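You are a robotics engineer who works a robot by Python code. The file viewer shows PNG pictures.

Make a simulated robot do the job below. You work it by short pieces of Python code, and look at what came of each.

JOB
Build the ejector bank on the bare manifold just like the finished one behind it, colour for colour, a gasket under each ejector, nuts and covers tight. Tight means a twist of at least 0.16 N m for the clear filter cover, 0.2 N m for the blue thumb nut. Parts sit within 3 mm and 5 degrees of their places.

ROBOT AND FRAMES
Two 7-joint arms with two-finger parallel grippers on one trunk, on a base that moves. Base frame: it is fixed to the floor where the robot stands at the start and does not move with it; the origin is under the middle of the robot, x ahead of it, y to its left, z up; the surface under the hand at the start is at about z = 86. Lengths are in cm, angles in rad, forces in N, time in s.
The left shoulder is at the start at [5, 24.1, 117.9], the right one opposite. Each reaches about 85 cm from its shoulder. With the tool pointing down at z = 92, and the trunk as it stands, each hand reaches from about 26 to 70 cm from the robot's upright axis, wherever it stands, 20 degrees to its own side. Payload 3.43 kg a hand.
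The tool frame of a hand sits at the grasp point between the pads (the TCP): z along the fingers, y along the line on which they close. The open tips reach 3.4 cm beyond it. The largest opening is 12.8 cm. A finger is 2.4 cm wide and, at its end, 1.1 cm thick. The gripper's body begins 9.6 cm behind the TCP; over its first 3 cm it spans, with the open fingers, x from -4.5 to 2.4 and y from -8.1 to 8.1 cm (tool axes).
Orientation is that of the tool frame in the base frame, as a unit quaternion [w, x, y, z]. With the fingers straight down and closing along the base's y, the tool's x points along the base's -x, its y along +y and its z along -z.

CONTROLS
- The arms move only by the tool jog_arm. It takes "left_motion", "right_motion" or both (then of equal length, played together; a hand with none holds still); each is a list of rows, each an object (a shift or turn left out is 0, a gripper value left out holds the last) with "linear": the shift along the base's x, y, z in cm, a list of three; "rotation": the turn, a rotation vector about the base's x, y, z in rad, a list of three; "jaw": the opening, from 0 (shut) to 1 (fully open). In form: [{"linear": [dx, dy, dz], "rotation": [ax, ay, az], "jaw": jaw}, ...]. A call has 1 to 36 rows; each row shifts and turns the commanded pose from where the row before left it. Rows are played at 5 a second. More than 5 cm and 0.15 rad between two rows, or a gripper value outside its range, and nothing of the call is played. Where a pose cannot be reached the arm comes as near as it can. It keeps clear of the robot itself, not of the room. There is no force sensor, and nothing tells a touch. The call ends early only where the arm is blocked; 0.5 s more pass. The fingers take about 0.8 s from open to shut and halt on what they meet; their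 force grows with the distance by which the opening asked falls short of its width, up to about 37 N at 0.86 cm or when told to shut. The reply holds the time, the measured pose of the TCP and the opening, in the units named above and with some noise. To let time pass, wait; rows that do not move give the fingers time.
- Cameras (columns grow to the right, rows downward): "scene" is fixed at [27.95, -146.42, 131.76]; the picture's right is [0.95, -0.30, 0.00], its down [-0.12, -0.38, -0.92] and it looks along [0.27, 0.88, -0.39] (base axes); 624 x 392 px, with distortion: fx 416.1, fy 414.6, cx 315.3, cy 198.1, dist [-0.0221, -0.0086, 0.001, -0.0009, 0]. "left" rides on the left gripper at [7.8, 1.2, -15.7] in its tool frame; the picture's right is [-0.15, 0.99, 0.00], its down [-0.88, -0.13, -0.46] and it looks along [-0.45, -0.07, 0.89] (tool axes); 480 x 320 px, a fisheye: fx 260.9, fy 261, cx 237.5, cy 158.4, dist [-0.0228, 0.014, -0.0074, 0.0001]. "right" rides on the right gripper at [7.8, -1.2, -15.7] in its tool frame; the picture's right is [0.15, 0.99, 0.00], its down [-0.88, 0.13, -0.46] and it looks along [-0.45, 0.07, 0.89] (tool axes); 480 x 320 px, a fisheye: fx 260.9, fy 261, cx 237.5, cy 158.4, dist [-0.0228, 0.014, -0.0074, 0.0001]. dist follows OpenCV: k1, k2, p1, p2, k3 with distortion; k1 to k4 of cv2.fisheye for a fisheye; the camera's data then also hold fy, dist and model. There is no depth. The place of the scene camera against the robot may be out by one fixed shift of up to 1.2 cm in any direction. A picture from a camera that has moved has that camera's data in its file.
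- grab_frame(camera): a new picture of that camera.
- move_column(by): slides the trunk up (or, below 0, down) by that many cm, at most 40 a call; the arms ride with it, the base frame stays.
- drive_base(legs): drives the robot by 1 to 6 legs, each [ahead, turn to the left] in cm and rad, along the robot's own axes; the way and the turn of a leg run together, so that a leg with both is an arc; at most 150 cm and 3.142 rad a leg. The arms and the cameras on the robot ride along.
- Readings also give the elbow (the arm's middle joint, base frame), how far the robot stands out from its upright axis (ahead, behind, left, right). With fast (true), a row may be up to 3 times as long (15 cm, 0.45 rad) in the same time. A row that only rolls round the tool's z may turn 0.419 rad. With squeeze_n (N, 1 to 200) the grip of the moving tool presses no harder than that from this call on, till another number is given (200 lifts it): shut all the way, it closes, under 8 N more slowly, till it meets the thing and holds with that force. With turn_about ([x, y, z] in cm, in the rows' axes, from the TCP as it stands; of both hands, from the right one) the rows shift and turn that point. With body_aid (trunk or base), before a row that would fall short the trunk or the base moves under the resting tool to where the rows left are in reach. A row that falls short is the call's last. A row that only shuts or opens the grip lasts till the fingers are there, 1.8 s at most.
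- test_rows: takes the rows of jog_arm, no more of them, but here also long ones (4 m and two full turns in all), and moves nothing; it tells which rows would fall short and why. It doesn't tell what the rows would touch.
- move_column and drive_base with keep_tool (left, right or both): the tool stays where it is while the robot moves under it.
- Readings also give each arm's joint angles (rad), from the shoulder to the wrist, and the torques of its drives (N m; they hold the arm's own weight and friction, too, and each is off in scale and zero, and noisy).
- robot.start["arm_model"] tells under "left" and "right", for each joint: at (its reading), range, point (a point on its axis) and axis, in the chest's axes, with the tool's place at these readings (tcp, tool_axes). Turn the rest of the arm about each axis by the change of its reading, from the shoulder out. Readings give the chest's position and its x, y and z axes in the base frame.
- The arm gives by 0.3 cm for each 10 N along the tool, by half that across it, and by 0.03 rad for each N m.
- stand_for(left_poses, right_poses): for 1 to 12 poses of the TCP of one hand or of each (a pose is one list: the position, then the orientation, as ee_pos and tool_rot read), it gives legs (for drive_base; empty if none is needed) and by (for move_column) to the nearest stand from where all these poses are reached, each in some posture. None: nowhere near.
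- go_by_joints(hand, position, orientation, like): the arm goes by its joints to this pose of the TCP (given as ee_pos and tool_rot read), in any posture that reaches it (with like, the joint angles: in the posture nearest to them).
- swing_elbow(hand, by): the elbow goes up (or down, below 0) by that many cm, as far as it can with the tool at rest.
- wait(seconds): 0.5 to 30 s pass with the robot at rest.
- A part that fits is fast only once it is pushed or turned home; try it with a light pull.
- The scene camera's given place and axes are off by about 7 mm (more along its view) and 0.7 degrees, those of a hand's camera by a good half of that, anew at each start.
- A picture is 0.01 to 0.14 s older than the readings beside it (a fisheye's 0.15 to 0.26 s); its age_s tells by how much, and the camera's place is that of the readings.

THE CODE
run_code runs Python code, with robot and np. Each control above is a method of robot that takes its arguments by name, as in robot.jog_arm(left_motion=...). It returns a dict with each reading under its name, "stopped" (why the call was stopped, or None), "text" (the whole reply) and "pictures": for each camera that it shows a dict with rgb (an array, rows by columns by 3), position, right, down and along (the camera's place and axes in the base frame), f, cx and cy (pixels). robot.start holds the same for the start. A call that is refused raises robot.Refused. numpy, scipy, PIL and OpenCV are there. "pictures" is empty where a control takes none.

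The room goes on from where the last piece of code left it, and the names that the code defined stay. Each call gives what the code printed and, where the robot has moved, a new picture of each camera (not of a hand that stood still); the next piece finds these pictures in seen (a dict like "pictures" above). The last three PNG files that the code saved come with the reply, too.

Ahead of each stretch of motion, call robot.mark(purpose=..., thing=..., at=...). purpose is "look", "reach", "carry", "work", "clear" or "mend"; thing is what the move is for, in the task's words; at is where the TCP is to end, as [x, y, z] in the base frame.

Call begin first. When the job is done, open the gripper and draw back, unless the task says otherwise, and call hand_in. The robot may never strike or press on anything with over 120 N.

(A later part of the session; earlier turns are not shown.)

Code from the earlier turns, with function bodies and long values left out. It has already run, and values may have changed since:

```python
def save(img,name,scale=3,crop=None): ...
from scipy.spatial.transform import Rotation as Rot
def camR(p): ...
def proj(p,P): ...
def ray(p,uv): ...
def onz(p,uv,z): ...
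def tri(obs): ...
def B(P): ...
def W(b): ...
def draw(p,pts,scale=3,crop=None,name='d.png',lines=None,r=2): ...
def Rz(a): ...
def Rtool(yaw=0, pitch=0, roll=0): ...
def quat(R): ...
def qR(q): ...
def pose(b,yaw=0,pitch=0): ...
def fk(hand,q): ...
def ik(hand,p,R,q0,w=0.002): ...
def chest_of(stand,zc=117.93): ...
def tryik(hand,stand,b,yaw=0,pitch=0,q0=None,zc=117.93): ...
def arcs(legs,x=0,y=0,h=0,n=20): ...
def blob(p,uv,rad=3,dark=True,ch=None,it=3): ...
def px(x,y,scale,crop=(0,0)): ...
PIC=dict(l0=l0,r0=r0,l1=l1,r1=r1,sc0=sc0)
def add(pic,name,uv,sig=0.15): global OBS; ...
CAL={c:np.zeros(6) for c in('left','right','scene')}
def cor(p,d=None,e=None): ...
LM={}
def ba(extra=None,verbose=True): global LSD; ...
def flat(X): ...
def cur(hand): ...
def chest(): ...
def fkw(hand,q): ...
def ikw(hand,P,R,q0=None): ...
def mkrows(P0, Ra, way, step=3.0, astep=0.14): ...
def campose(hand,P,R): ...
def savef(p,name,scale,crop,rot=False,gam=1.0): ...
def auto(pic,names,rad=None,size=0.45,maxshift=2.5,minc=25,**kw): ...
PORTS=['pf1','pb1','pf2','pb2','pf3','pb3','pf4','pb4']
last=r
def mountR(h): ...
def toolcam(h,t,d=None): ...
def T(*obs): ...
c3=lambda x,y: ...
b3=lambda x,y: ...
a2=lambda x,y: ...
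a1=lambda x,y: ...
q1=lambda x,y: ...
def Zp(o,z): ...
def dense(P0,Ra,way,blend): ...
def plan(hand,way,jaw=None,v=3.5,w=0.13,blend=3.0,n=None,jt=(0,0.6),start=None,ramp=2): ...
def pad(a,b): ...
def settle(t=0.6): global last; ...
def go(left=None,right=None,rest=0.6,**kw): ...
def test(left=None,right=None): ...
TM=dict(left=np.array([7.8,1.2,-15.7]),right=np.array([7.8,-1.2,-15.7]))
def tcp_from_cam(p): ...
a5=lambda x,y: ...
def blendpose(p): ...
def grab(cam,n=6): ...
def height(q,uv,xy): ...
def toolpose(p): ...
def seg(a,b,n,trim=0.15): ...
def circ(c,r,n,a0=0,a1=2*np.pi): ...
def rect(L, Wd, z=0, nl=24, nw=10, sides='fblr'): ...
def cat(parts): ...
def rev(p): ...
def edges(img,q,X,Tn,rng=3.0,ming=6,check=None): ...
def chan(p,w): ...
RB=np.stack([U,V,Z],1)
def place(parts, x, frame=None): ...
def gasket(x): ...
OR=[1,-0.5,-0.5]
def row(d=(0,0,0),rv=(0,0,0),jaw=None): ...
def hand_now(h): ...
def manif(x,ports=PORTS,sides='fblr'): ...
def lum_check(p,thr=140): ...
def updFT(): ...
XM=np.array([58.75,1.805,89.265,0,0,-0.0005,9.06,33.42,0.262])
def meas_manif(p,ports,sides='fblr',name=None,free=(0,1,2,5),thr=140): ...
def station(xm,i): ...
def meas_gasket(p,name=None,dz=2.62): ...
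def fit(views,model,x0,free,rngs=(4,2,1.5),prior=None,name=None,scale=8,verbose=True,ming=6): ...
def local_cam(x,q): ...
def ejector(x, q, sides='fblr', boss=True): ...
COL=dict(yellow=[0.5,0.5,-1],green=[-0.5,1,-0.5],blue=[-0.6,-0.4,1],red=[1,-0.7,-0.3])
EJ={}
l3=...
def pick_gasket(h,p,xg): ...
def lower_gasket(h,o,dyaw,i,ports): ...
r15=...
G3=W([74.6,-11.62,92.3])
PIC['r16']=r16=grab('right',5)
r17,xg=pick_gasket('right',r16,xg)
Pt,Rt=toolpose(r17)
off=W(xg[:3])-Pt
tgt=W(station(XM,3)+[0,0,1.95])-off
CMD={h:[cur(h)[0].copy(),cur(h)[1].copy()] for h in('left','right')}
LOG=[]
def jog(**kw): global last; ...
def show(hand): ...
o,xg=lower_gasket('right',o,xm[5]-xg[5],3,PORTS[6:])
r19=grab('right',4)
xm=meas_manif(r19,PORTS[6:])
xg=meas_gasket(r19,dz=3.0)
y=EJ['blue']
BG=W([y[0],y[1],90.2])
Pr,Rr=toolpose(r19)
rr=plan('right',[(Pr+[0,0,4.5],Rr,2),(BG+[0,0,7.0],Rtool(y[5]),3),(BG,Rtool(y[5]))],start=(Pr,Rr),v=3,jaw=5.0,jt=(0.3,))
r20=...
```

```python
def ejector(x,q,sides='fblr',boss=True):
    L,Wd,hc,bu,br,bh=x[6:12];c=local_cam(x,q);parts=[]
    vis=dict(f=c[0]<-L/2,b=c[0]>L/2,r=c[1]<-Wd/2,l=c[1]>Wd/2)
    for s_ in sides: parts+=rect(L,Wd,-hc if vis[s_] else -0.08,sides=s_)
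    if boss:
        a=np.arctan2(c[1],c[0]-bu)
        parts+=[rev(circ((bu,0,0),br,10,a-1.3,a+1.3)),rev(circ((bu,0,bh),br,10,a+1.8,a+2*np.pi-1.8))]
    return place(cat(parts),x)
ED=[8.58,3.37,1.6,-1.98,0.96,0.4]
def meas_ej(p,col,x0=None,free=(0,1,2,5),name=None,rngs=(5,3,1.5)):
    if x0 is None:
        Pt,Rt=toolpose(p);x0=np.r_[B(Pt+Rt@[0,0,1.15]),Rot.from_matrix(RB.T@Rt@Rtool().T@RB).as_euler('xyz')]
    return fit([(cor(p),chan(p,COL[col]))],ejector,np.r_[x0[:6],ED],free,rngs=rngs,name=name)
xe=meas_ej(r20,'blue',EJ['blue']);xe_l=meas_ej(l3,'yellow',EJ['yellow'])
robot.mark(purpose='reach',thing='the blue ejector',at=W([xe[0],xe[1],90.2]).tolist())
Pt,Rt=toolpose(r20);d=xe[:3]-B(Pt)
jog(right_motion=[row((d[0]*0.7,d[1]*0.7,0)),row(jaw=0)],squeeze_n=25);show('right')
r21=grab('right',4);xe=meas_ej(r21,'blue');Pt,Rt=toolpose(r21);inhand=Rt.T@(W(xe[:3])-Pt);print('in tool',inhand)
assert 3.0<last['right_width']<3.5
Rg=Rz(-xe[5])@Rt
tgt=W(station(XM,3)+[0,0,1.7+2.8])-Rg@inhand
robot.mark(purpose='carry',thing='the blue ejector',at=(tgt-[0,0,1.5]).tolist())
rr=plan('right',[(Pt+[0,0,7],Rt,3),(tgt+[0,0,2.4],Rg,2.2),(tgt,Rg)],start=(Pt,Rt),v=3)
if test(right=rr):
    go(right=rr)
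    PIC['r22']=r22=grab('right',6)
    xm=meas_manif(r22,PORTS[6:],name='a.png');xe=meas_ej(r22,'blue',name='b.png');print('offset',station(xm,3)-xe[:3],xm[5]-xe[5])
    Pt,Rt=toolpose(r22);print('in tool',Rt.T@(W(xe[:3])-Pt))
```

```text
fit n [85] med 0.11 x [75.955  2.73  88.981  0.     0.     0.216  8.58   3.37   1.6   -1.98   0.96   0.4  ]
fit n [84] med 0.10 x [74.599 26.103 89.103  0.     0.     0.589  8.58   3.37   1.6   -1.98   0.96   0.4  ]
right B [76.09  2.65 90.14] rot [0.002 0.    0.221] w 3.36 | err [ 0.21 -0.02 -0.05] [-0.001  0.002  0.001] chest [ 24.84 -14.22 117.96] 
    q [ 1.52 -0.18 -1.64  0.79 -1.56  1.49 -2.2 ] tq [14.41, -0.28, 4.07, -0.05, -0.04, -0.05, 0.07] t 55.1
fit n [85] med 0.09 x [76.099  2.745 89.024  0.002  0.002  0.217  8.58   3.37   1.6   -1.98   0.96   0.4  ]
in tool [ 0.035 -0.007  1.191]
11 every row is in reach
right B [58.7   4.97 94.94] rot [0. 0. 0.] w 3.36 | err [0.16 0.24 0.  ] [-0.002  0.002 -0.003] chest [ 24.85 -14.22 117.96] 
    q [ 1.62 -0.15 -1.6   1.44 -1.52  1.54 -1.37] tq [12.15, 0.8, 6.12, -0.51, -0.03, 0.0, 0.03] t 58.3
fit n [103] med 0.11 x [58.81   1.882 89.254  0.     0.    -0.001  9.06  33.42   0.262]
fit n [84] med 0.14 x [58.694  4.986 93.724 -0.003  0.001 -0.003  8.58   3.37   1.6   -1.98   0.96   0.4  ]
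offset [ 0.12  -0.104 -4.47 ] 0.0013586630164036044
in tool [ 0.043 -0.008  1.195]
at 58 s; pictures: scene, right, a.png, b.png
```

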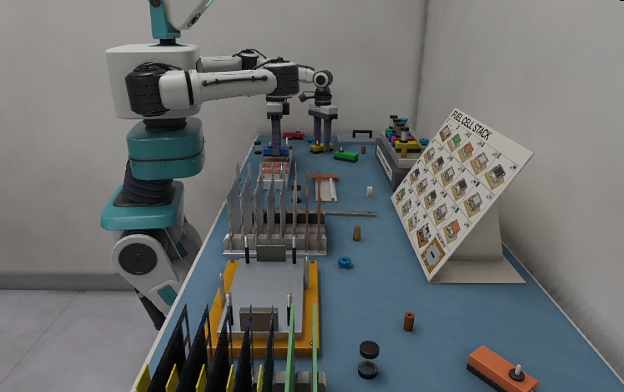

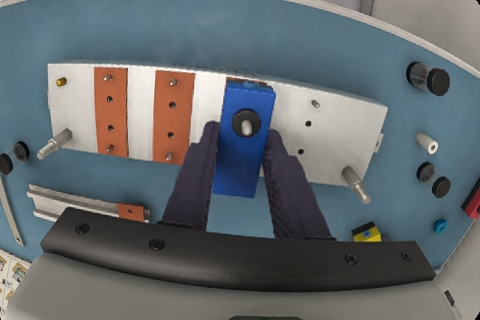

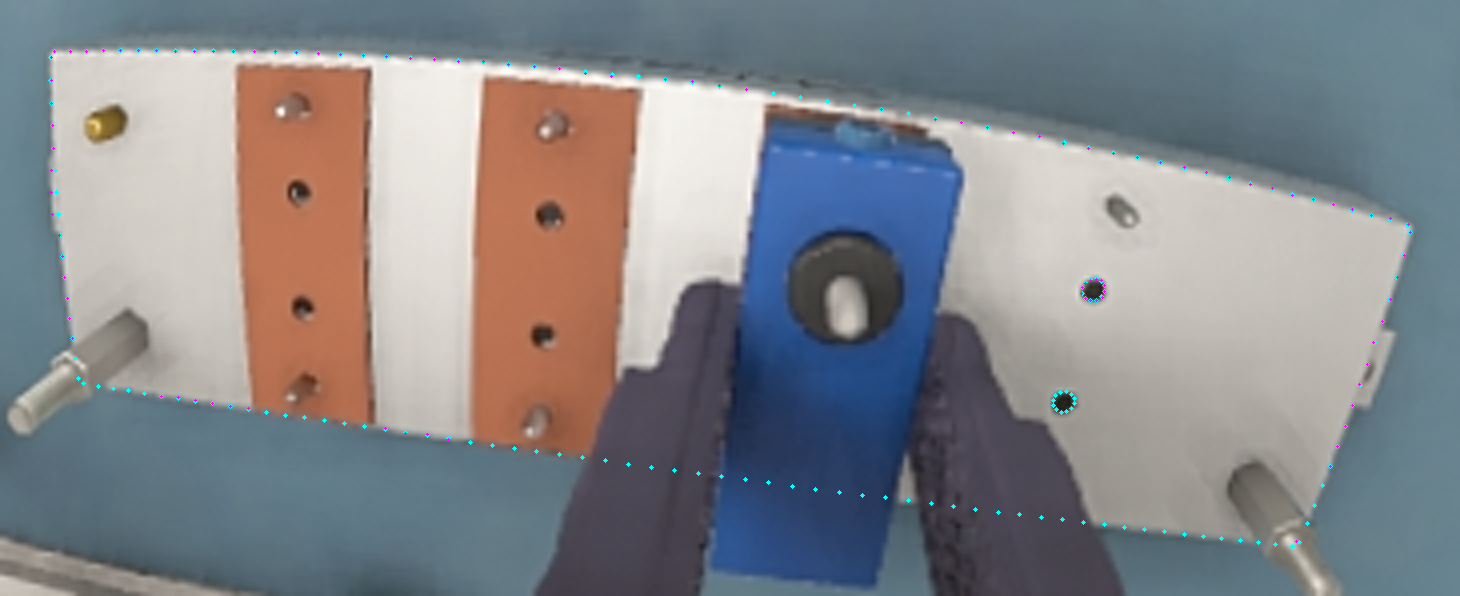

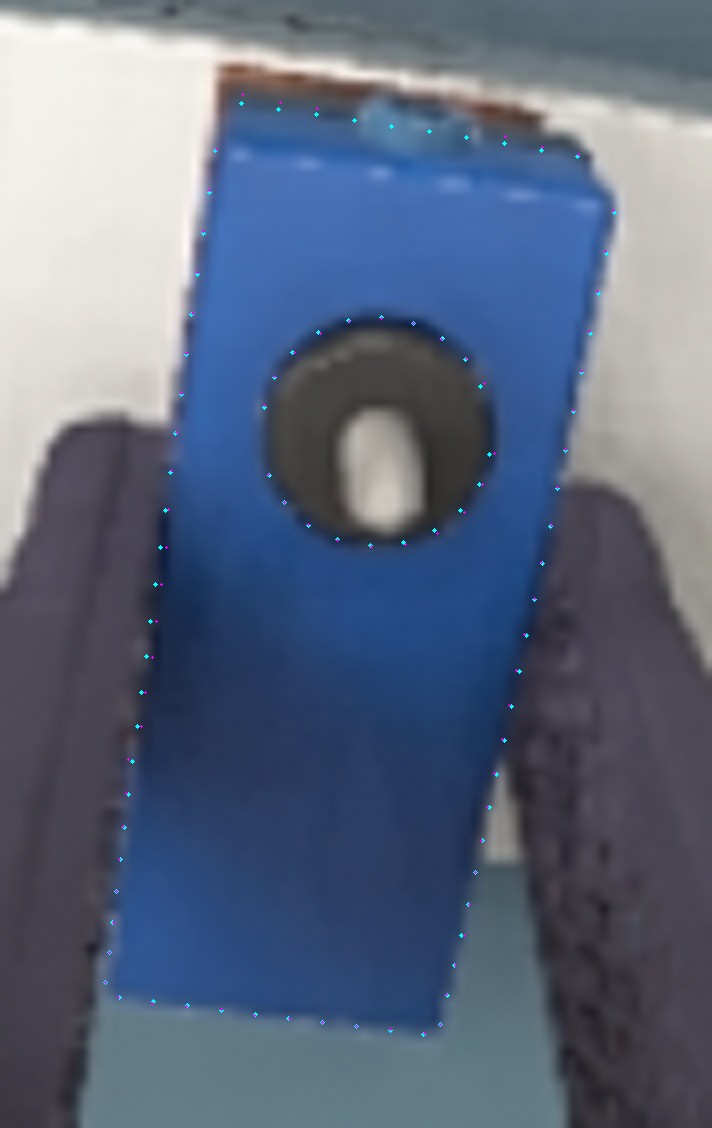

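```python
def force(h,ref):
    # wrench on the tool (bench axes) from the change of the drive torques
    q=np.array(last[h+'_joint angles']);c,Rc=chest();P,R,pts,ax=fk(h,q)
    J=np.array([np.r_[np.cross(a,(P-p)/100),a] for a,p in zip(ax,pts)])
    dt=np.array(last[h+'_joint torques'])-np.array(ref);sig=np.array([0.35,0.45,0.2,0.25,0.04,0.04,0.025])
    A=np.vstack([J/sig[:,None],np.diag([1/30.]*3+[1/0.3]*3)]);w=-np.linalg.lstsq(A,np.r_[dt/sig,np.zeros(6)],rcond=None)[0]
    return B(Rc@w[:3]).round(1),B(Rc@w[3:]).round(2)
ref=last['right_joint torques']
go(right=[row((0.1,-0.06,-0.15)),row((0,0,-0.2)),row((0,0,-0.25)),row((0,0,-0.2))],rest=0);print(force('right',ref))
p=grab('right',4);xm=meas_manif(p,PORTS[6:]);xe=meas_ej(p,'blue');print('offset',station(xm,3)-xe[:3],xm[5]-xe[5])
Pt,Rt=toolpose(p);print('in tool',Rt.T@(W(xe[:3])-Pt))
```

```text
right B [58.77  4.73 93.99] rot [-0.002 -0.002  0.   ] w 3.36 | err [ 0.14  0.07 -0.15] [-0.004 -0.001 -0.003] chest [ 24.85 -14.22 117.96] 
    q [ 1.61 -0.15 -1.62  1.44 -1.53  1.53 -1.37] tq [11.78, -0.09, 5.99, -0.13, -0.11, -0.09, 0.09] t 59.4
(array([ 1.2, -0.8,  0.9]), array([0.08, 0.35, 0.06]))
fit n [103] med 0.12 x [58.709  1.819 89.008  0.     0.     0.     9.06  33.42   0.262]
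fit n [82] med 0.13 x [58.842  4.796 92.814 -0.003 -0.001 -0.002  8.58   3.37   1.6   -1.98   0.96   0.4  ]
offset [-0.134  0.023 -3.806] 0.0018232127726845316
in tool [ 0.035 -0.005  1.208]
at 59 s; pictures: scene, right
```

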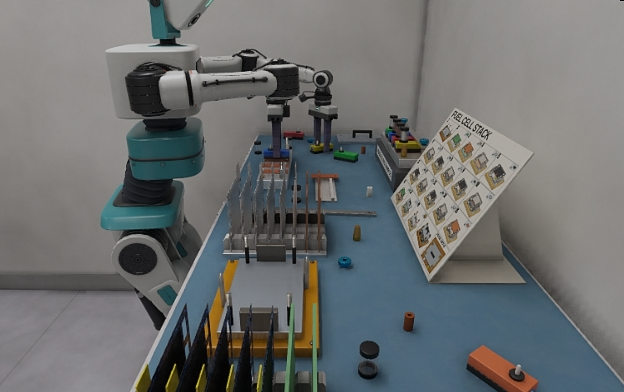

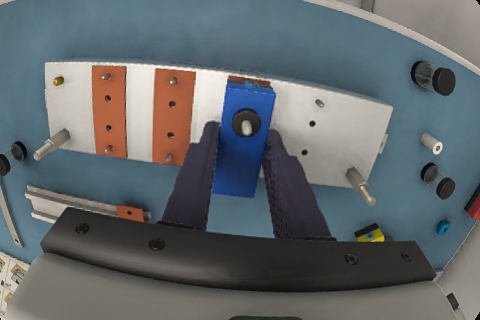

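```python
go(right=[row((-0.04,0,-0.3)),row((0,0,-0.3)),row((0,0,-0.25)),row((0,0,-0.2))],rest=0.5);print(force('right',ref))
p=grab('right',5);xm=meas_manif(p,PORTS[6:]);xe=meas_ej(p,'blue');print('offset',station(xm,3)-xe[:3],xm[5]-xe[5])
Pt,Rt=toolpose(p);print('in tool',Rt.T@(W(xe[:3])-Pt));savef(p,'a.png',7,(170,55,330,210),gam=0.8)
```

```text
right B [58.76  4.7  93.5 ] rot [ 0.004 -0.001  0.004] w 3.36 | err [0.16 0.03 0.41] [0.002 0.    0.001] chest [ 24.81 -14.23 117.97] 
    q [ 1.6  -0.15 -1.62  1.44 -1.54  1.51 -1.37] tq [9.6, 0.02, 3.62, -0.12, 0.09, 0.19, 0.05] t 60.9
(array([1.1, 0.2, 7.5]), array([0.15, 0.19, 0.02]))
fit n [101] med 0.11 x [58.816  1.843 89.306  0.     0.    -0.002  9.06  33.42   0.262]
fit n [85] med 0.17 x [58.789  4.796 92.324  0.003 -0.    -0.004  8.58   3.37   1.6   -1.98   0.96   0.4  ]
offset [ 0.033  0.046 -3.018] 0.002119888980782902
in tool [ 0.061 -0.006  1.174]
at 61 s; pictures: scene, right, a.png
```

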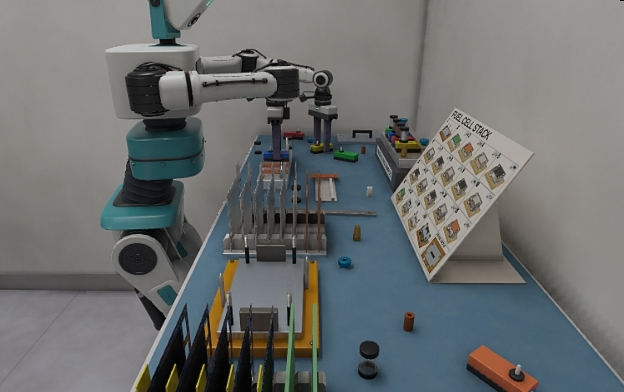

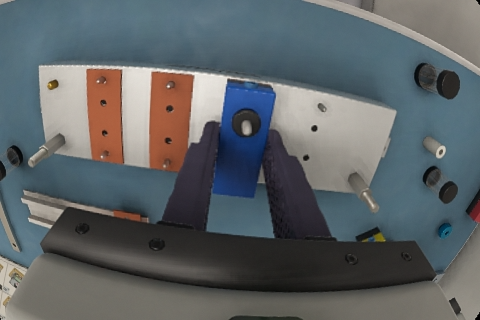

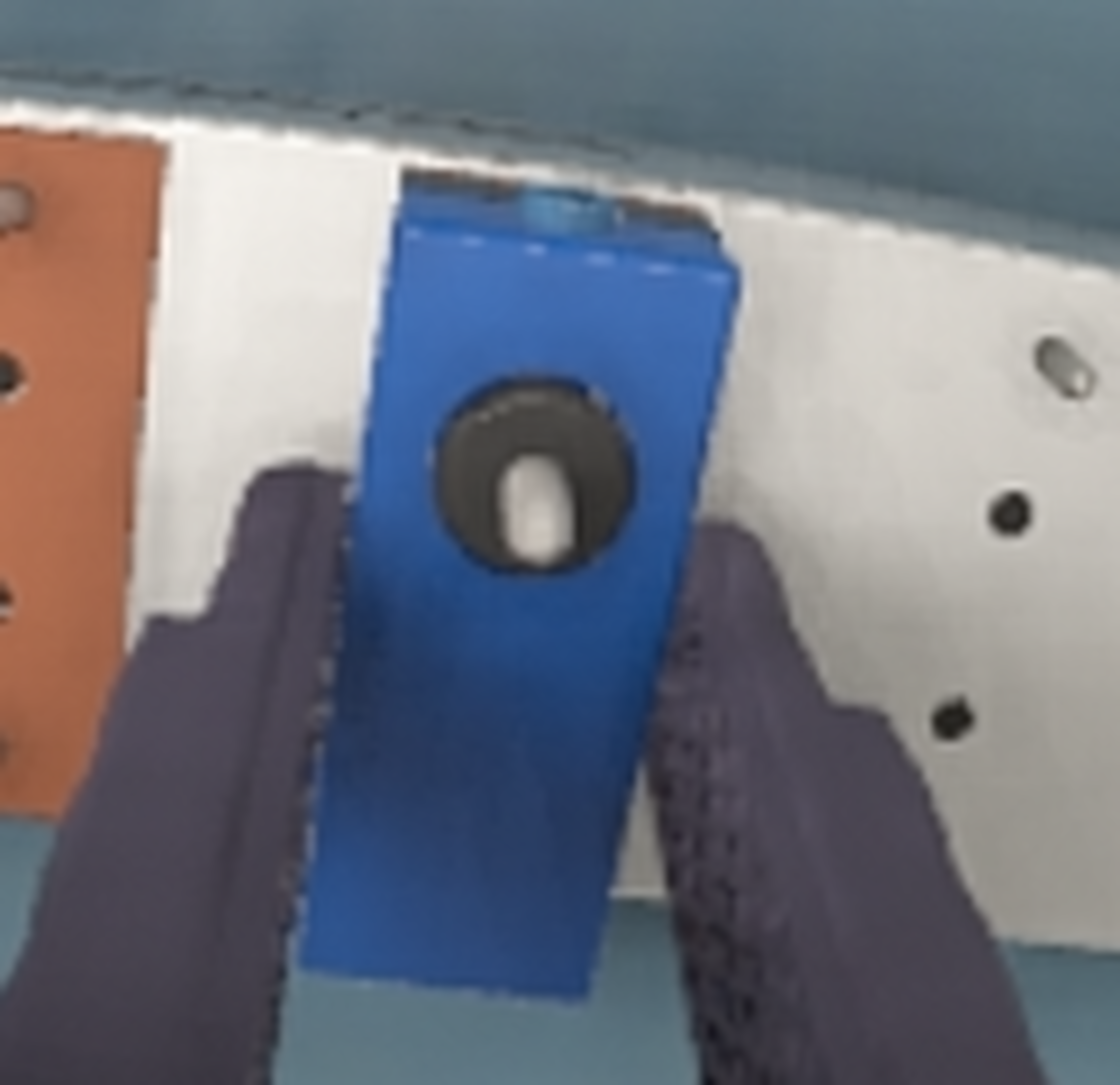

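```python
print('plate corners',T(q1(217,552),a2(170,448)),T(q1(172,652),a2(137,529)),T(q1(255,450),a2(198,362)),T(q1(302,350),a2(226,275)))
p=PIC['r5'];savef(p,'a.png',7,(0,0,160,215),gam=0.8)
savef(PIC['r12'],'b.png',7,(0,0,130,215),gam=0.8)
print(T(('r5',px(0,0,1)+[0,0]),q1(172,652)) if False else '')
print(B(LM['barA']),B(LM['barB']))
# gripper body outline in the tool frame, from the hand camera
tc=toolcam('right',TM['right']+mountR('right')@CAL['right'][3:])
for uv in[(42,250),(68,208),(416,241),(434,273)]:
    d=ray(tc,uv)[0];print(uv,[(z,(tc['position']+d*(z-tc['position'][2])/d[2]).round(1)) for z in(-9.6,-11)])
```

```text
plate corners (array([ 69.39, -36.62,  99.94]), np.float64(0.1)) (array([ 71.93, -36.82, 100.63]), np.float64(0.5)) (array([ 66.67, -36.74, 100.02]), np.float64(0.1)) (array([ 63.89, -37.03, 101.47]), np.float64(0.3))

[ 56.846 -30.607  87.013] [ 85.732 -32.924  87.033]
(42, 250) [(-9.6, array([-1.5, -9.2, -9.6])), (-11, array([  0.6,  -7.5, -11. ]))]
(68, 208) [(-9.6, array([ 1.7, -6.7, -9.6])), (-11, array([  3.1,  -5.5, -11. ]))]
(416, 241) [(-9.6, array([ 1.8,  7.1, -9.6])), (-11, array([  3.1,   5.2, -11. ]))]
(434, 273) [(-9.6, array([-0.8, 10.7, -9.6])), (-11, array([  1.1,   7.9, -11. ]))]
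at 61 s; pictures: a.png, b.png
```

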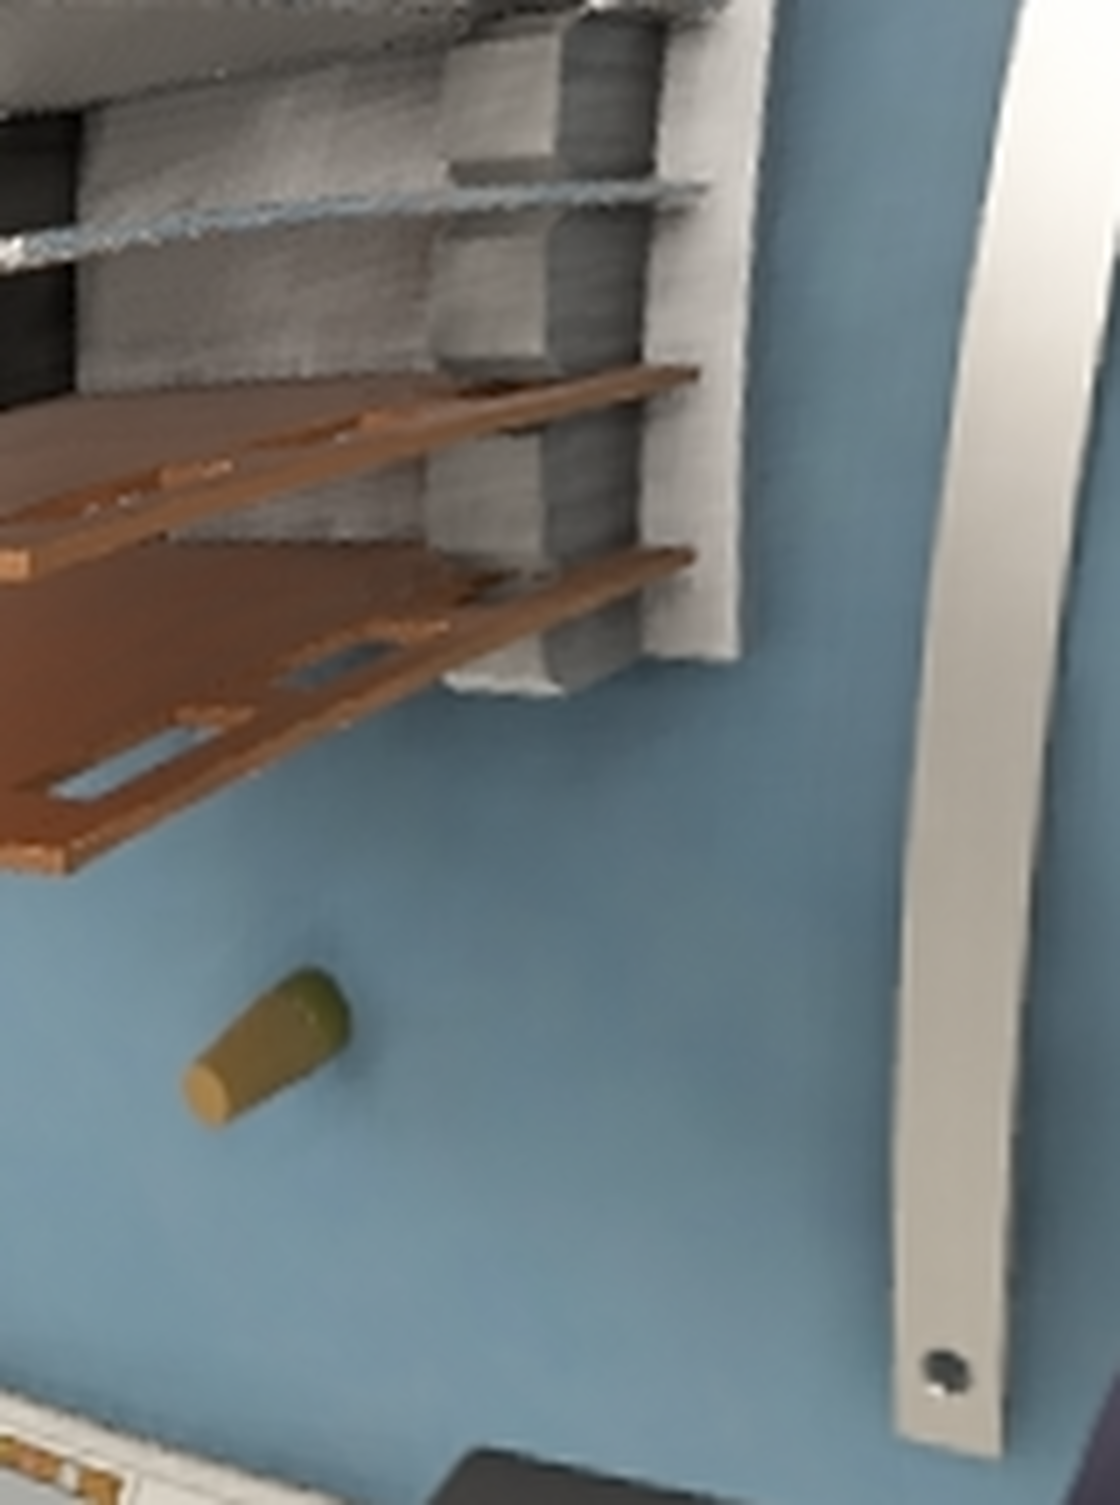

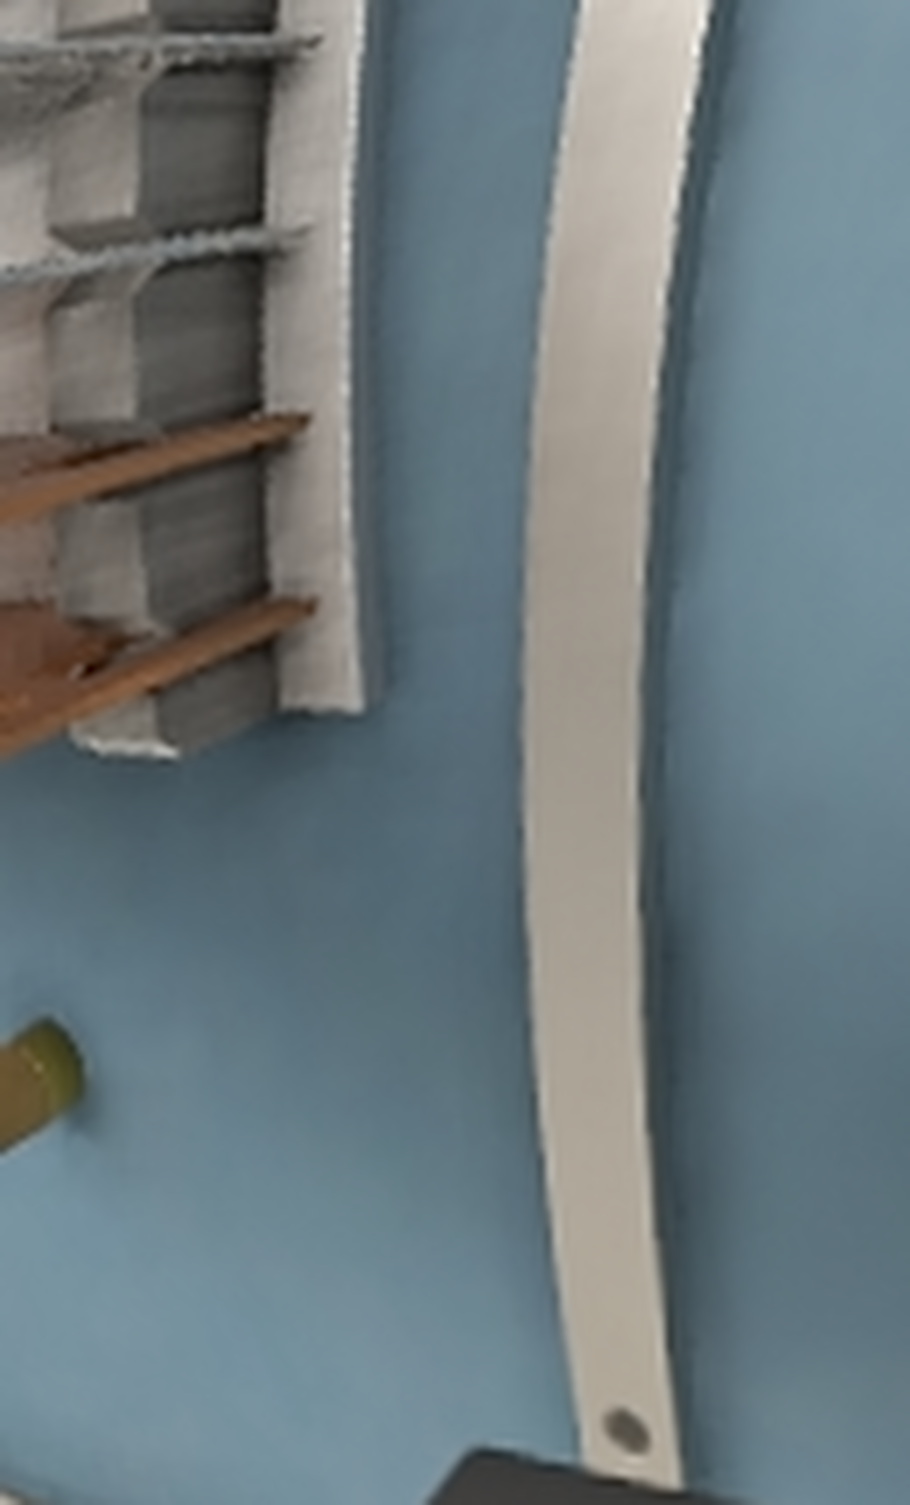

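```python
Pl_,Rl_=toolpose(l3);d=xe_l[:3]-B(Pl_);print(d)
robot.mark(purpose='clear',thing='the blue ejector (the left hand grips the yellow one)',at=cur('right')[0].tolist())
jog(right_motion=[row((0,0,0.4)),row(jaw=4.3)],left_motion=[row((d[0]*0.5,d[1]*0.7,0)),row(jaw=0)],squeeze_n=25);show('right');show('left')
r23=grab('right',4);xm=meas_manif(r23,PORTS[6:]);xe=meas_ej(r23,'blue');print('blue offset',station(xm,3)-xe[:3],xm[5]-xe[5])
l4=grab('left',6);xe=meas_ej(l4,'yellow');Pt,Rt=toolpose(l4);inhand=Rt.T@(W(xe[:3])-Pt);print('in tool',inhand)
assert 3.0<last['left_width']<3.5
Rg=Rz(-xe[5])@Rt
tgt=W(station(XM,1)+[0,0,1.7+2.8])-Rg@inhand
bA,bB=B(LM['barA']),B(LM['barB']);bdir=(bB-bA)/np.linalg.norm(bB-bA);byaw=np.arctan2(bdir[1],bdir[0]);bg=(bA+bB)/2+5.2*bdir
Pr,Rr=toolpose(r23)
rr=plan('right',[(Pr+[0,0,7],Rr,3),(W([bg[0],bg[1]+3,101]),Rtool(byaw),3),(W([bg[0],bg[1],97]),Rtool(byaw))],start=(Pr,Rr),v=3.5,jaw=3.4,jt=(0.5,))
ll=[row(),row()]+plan('left',[(Pt+[0,0,10],Rt,4),(tgt+[0,0,5.5],Rg,3),(tgt,Rg)],start=(Pt,Rt),v=3.3)
if test(ll,rr):
    robot.mark(purpose='carry',thing='the yellow ejector',at=(tgt-[0,0,1.5]).tolist())
    go(ll,rr)
    PIC['l5']=l5=grab('left',8);PIC['r24']=r24=grab('right',6)
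    xm=meas_manif(l5,PORTS[6:],name='a.png',thr=120);xe=meas_ej(l5,'yellow',name='b.png');print('offset',station(xm,1)-xe[:3],xm[5]-xe[5])
    Pt,Rt=toolpose(l5);print('in tool',Rt.T@(W(xe[:3])-Pt))
```

```text
[-0.063  0.106 -1.117]
right B [58.83  4.65 93.37] rot [0.002 0.    0.004] w 4.29 | err [ 0.23 -0.01 -0.12] [-0.001  0.002  0.001] chest [ 24.84 -14.22 117.96] 
    q [ 1.6  -0.14 -1.62  1.45 -1.54  1.51 -1.37] tq [11.52, -0.14, 5.79, -0.32, -0.03, -0.02, 0.05] t 62.8
left B [74.49 26.07 90.12] rot [-0.005  0.003  0.586] w 3.38 | err [-0.13 -0.01 -0.03] [-0.004 -0.002 -0.008] chest [ 24.84 -14.22 117.96] 
    q [ 1.61  0.72 -1.78  1.24  1.66 -1.41  0.9 ] tq [15.09, -0.26, 4.99, -0.92, -0.05, -0.11, 0.05] t 62.8
fit n [103] med 0.13 x [58.782  1.85  89.194  0.     0.    -0.002  9.06  33.42   0.262]
fit n [85] med 0.17 x [58.764  4.789 92.218  0.003  0.001 -0.005  8.58   3.37   1.6   -1.98   0.96   0.4  ]
blue offset [ 0.025  0.061 -3.024] 0.0021923434751097695
fit n [84] med 0.10 x [74.478 26.064 89.004  0.001  0.003  0.589  8.58   3.37   1.6   -1.98   0.96   0.4  ]
in tool [0.063 0.009 1.128]
20 every row is in reach
left B [58.89 -7.17 94.8 ] rot [-0.003  0.004 -0.002] w 3.38 | err [ 0.    0.05 -0.11] [-0.003 -0.    -0.007] chest [ 24.75 -14.26 117.84] 
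    q [ 1.74  0.27 -1.72  1.93  1.7  -1.42  1.46] tq [11.99, 0.9, 5.73, -0.82, -0.01, 0.04, 0.04] t 67.8
right B [ 76.43 -32.1   97.03] rot [ 0.     0.    -0.077] w 3.38 | err [ 0.18  0.11 -0.07] [ 0.     0.003 -0.   ] chest [ 24.75 -14.26 117.84] 
    q [ 1.62  0.92 -1.54  1.73 -1.53  1.63 -2.07] tq [11.25, -0.01, 5.78, -0.33, -0.05, -0.01, 0.04] t 67.8
fit n [120] med 0.16 x [58.712  1.793 89.226  0.     0.     0.001  9.06  33.42   0.25 ]
fit n [87] med 0.17 x [58.84  -7.193 93.596 -0.002  0.006  0.003  8.58   3.37   1.6   -1.98   0.96   0.4  ]
offset [-0.115 -0.015 -4.37 ] -0.001631317870537621
in tool [ 0.007 -0.001  1.259]
at 68 s; pictures: scene, right, left, a.png, b.png
```

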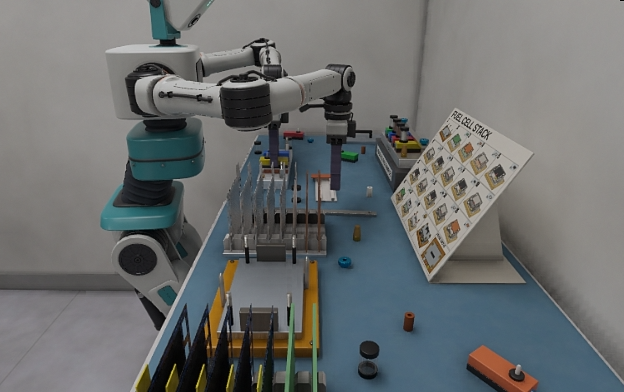

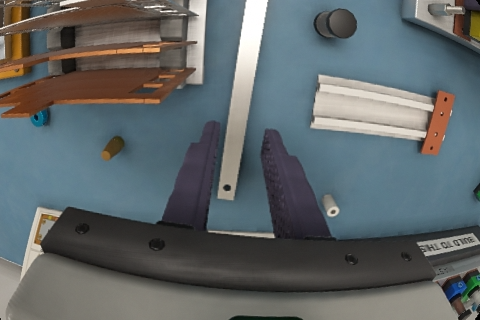

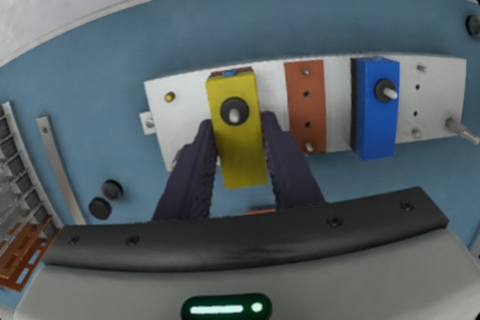

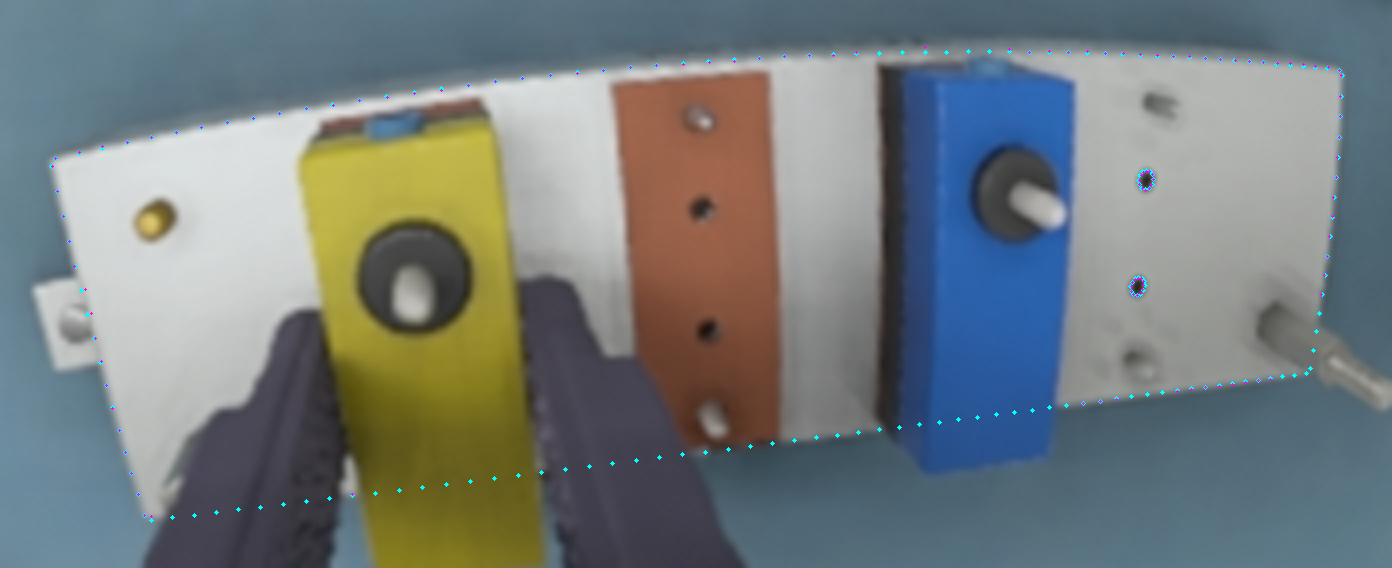

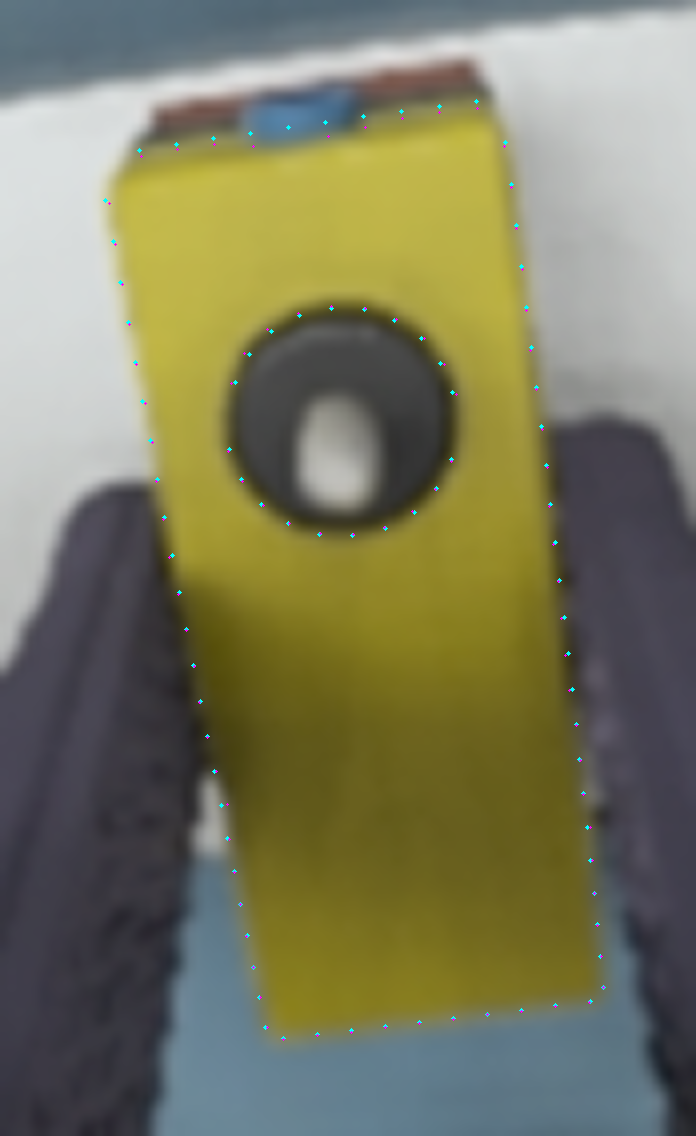

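```python
def seat_ej(h,col,i,o,dyaw,ports,thr=120):
    ref=last[h+'_joint torques'];z0=cur(h)[0][2];gap=-o[2]-3.0
    d1=gap-0.6
    go(**{h:[row((o[0],o[1],-0.2*d1),(0,0,dyaw)),row((0,0,-0.25*d1)),row((0,0,-0.3*d1)),row((0,0,-0.25*d1))]},rest=0)
    F,Tq=force(h,ref);print('F',F,Tq,'sank',z0-cur(h)[0][2],'of',d1)
    if F[2]>4.5: return False
    go(**{h:[row((0,0,-0.3)),row((0,0,-0.3)),row((0,0,-0.25)),row((0,0,-0.2))]},rest=0);print('F',force(h,ref),'sank',z0-cur(h)[0][2],'of',gap)
    p=grab(h,6);xm=meas_manif(p,ports,thr=thr);xe=meas_ej(p,col);o=station(xm,i)-xe[:3];print('offset',o,xm[5]-xe[5])
    savef(p,'a.png',5,(120,40,380,210),gam=0.8)
    return abs(o[2]+3.0)<0.2
ok=seat_ej('left','yellow',1,np.array([-0.08,-0.015,-4.45]),-0.001,PORTS[6:]);print(ok)
```

```text
left B [58.66 -7.21 94.01] rot [-0.003  0.004 -0.002] w 3.38 | err [-0.15  0.02 -0.05] [-0.003 -0.    -0.006] chest [ 24.75 -14.26 117.84] 
    q [ 1.73  0.27 -1.73  1.94  1.68 -1.41  1.46] tq [12.36, 0.52, 5.68, -0.61, -0.03, 0.03, 0.07] t 68.8
F [ 0.6  0.3 -0.1] [-0.1   0.15 -0.03] sank 0.789999999999992 of 0.8500000000000002
left B [58.74 -7.28 93.46] rot [-0.003  0.004 -0.002] w 3.38 | err [-0.07 -0.05  0.45] [-0.003 -0.    -0.006] chest [ 24.69 -14.27 117.86] 
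    q [ 1.72  0.26 -1.74  1.93  1.66 -1.4   1.46] tq [9.69, 1.31, 2.87, -0.27, -0.32, -0.08, -0.04] t 69.8
F (array([ 0.2, -1.4,  9.1]), array([0.18, 0.32, 0.08])) sank 1.3400000000000034 of 1.4500000000000002
fit n [114] med 0.15 x [58.766  1.699 89.298  0.     0.    -0.     9.06  33.42   0.25 ]
fit n [87] med 0.17 x [58.818 -7.294 92.179 -0.002  0.001  0.003  8.58   3.37   1.6   -1.98   0.96   0.4  ]
offset [-0.054 -0.008 -2.881] -0.0033980450673051416
True
at 70 s; pictures: scene, left, a.png
```

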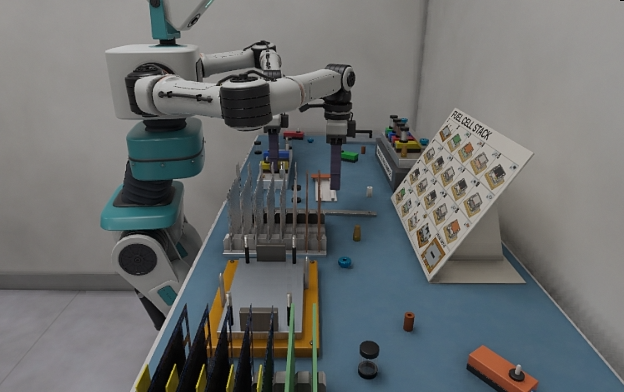

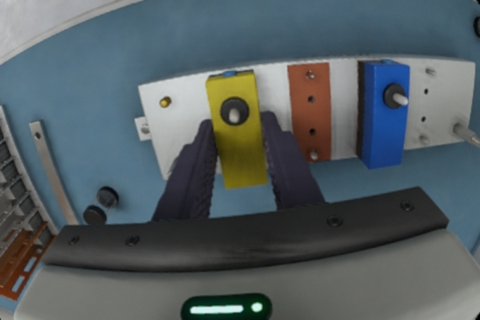

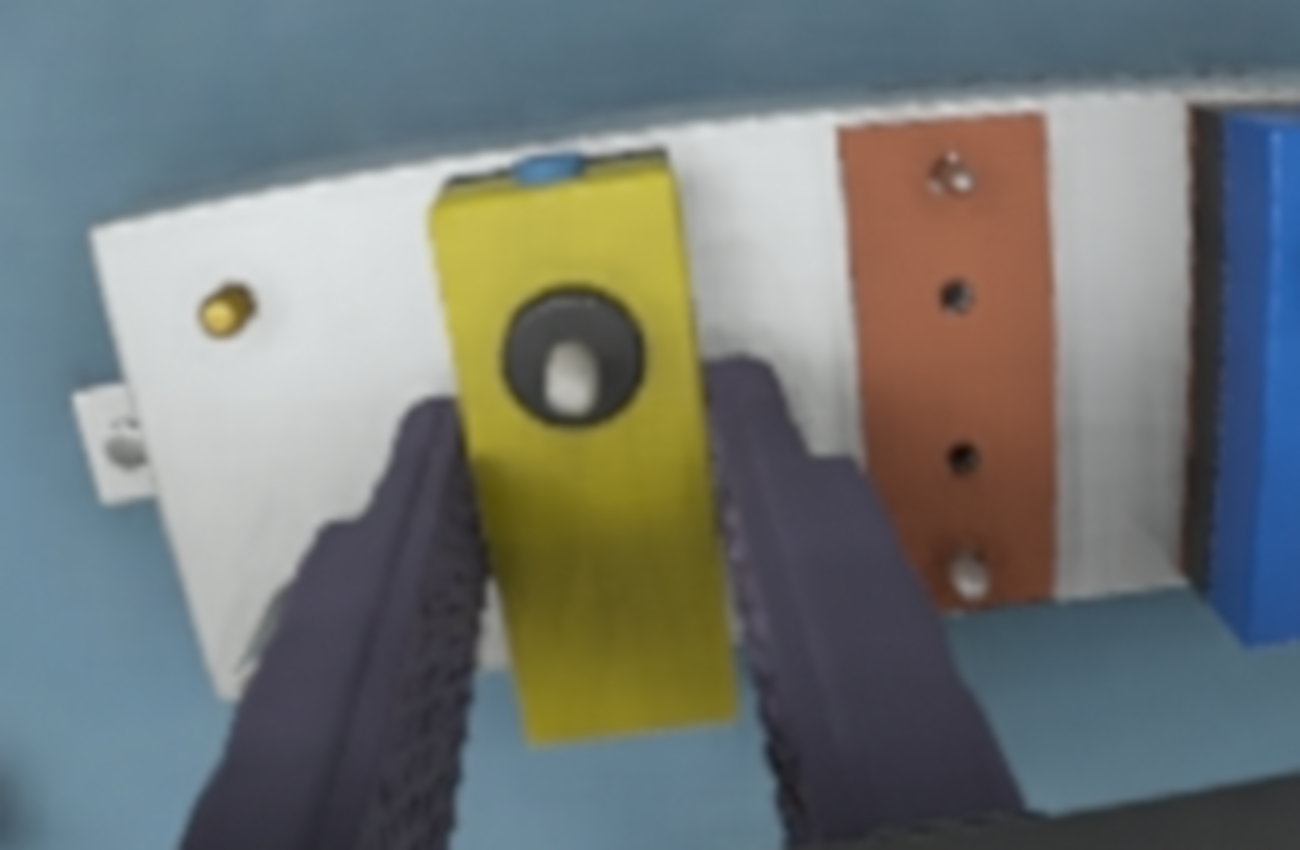

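```python
robot.mark(purpose='clear',thing='the yellow ejector',at=cur('left')[0].tolist())
jog(left_motion=[row((0,0,0.4)),row(jaw=4.2)]);show('left')
p=grab('left',4);xm=meas_manif(p,PORTS[6:],thr=120);xe=meas_ej(p,'yellow');print('yellow offset',station(xm,1)-xe[:3],xm[5]-xe[5])
Pl_,Rl_=toolpose(p)
G4=W([74.6,-6.45,92.3])
ll=plan('left',[(Pl_+[0,0,5.5],Rl_,2.5),(G4+[0,0,5.5],Rtool(),3),(G4,Rtool())],start=(Pl_,Rl_),v=3)
assert test(left=ll)
robot.mark(purpose='reach',thing='the fourth gasket',at=W([74.6,-6.45,90.45]).tolist())
go(left=ll)
PIC['l6']=l6=grab('left',8);print(B(toolpose(l6)[0]))
xg=fit([(cor(l6),chan(l6,OR))],gasket,[74.6,-6.45,87.9,0,0,0,8.6,3.385,0.26],[0,1,2,5],rngs=(5,3,1.5),name='a.png')
xg2=fit([(cor(l6),chan(l6,OR))],gasket,xg,[0,1,2,5,6,7,8],rngs=(3,1.5))
savef(l6,'b.png',6,(130,40,330,200),gam=0.8)
```

```text
left B [58.71 -7.21 93.52] rot [-0.003  0.004 -0.002] w 4.16 | err [-0.09  0.03  0.11] [-0.003 -0.    -0.006] chest [ 24.74 -14.26 117.83] 
    q [ 1.72  0.26 -1.74  1.94  1.66 -1.4   1.46] tq [12.61, 0.87, 5.44, -0.71, 0.03, -0.03, 0.01] t 70.5
fit n [112] med 0.15 x [58.675  1.793 89.35   0.     0.    -0.001  9.06  33.42   0.25 ]
fit n [87] med 0.20 x [58.745 -7.195 92.162  0.     0.003  0.003  8.58   3.37   1.6   -1.98   0.96   0.4  ]
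yellow offset [-0.079 -0.012 -2.812] -0.004198342752651442
11 every row is in reach
left B [74.57 -6.42 92.41] rot [-0.001 -0.004  0.   ] w 4.16 | err [-0.11  0.06  0.18] [-0.002 -0.005 -0.004] chest [ 24.74 -14.26 117.84] 
    q [ 1.63  0.09 -1.73  1.23  1.68 -1.44  0.95] tq [15.8, 1.07, 4.98, -0.68, 0.0, -0.03, 0.03] t 73.6
[74.585 -6.425 92.336]
fit n [116] med 0.13 x [74.656 -6.459 87.887  0.     0.    -0.001  8.6    3.385  0.26 ]
fit n [116] med 0.11 x [74.676 -6.462 87.835  0.     0.    -0.002  8.627  3.39   0.245]
at 74 s; pictures: scene, left, a.png, b.png
```

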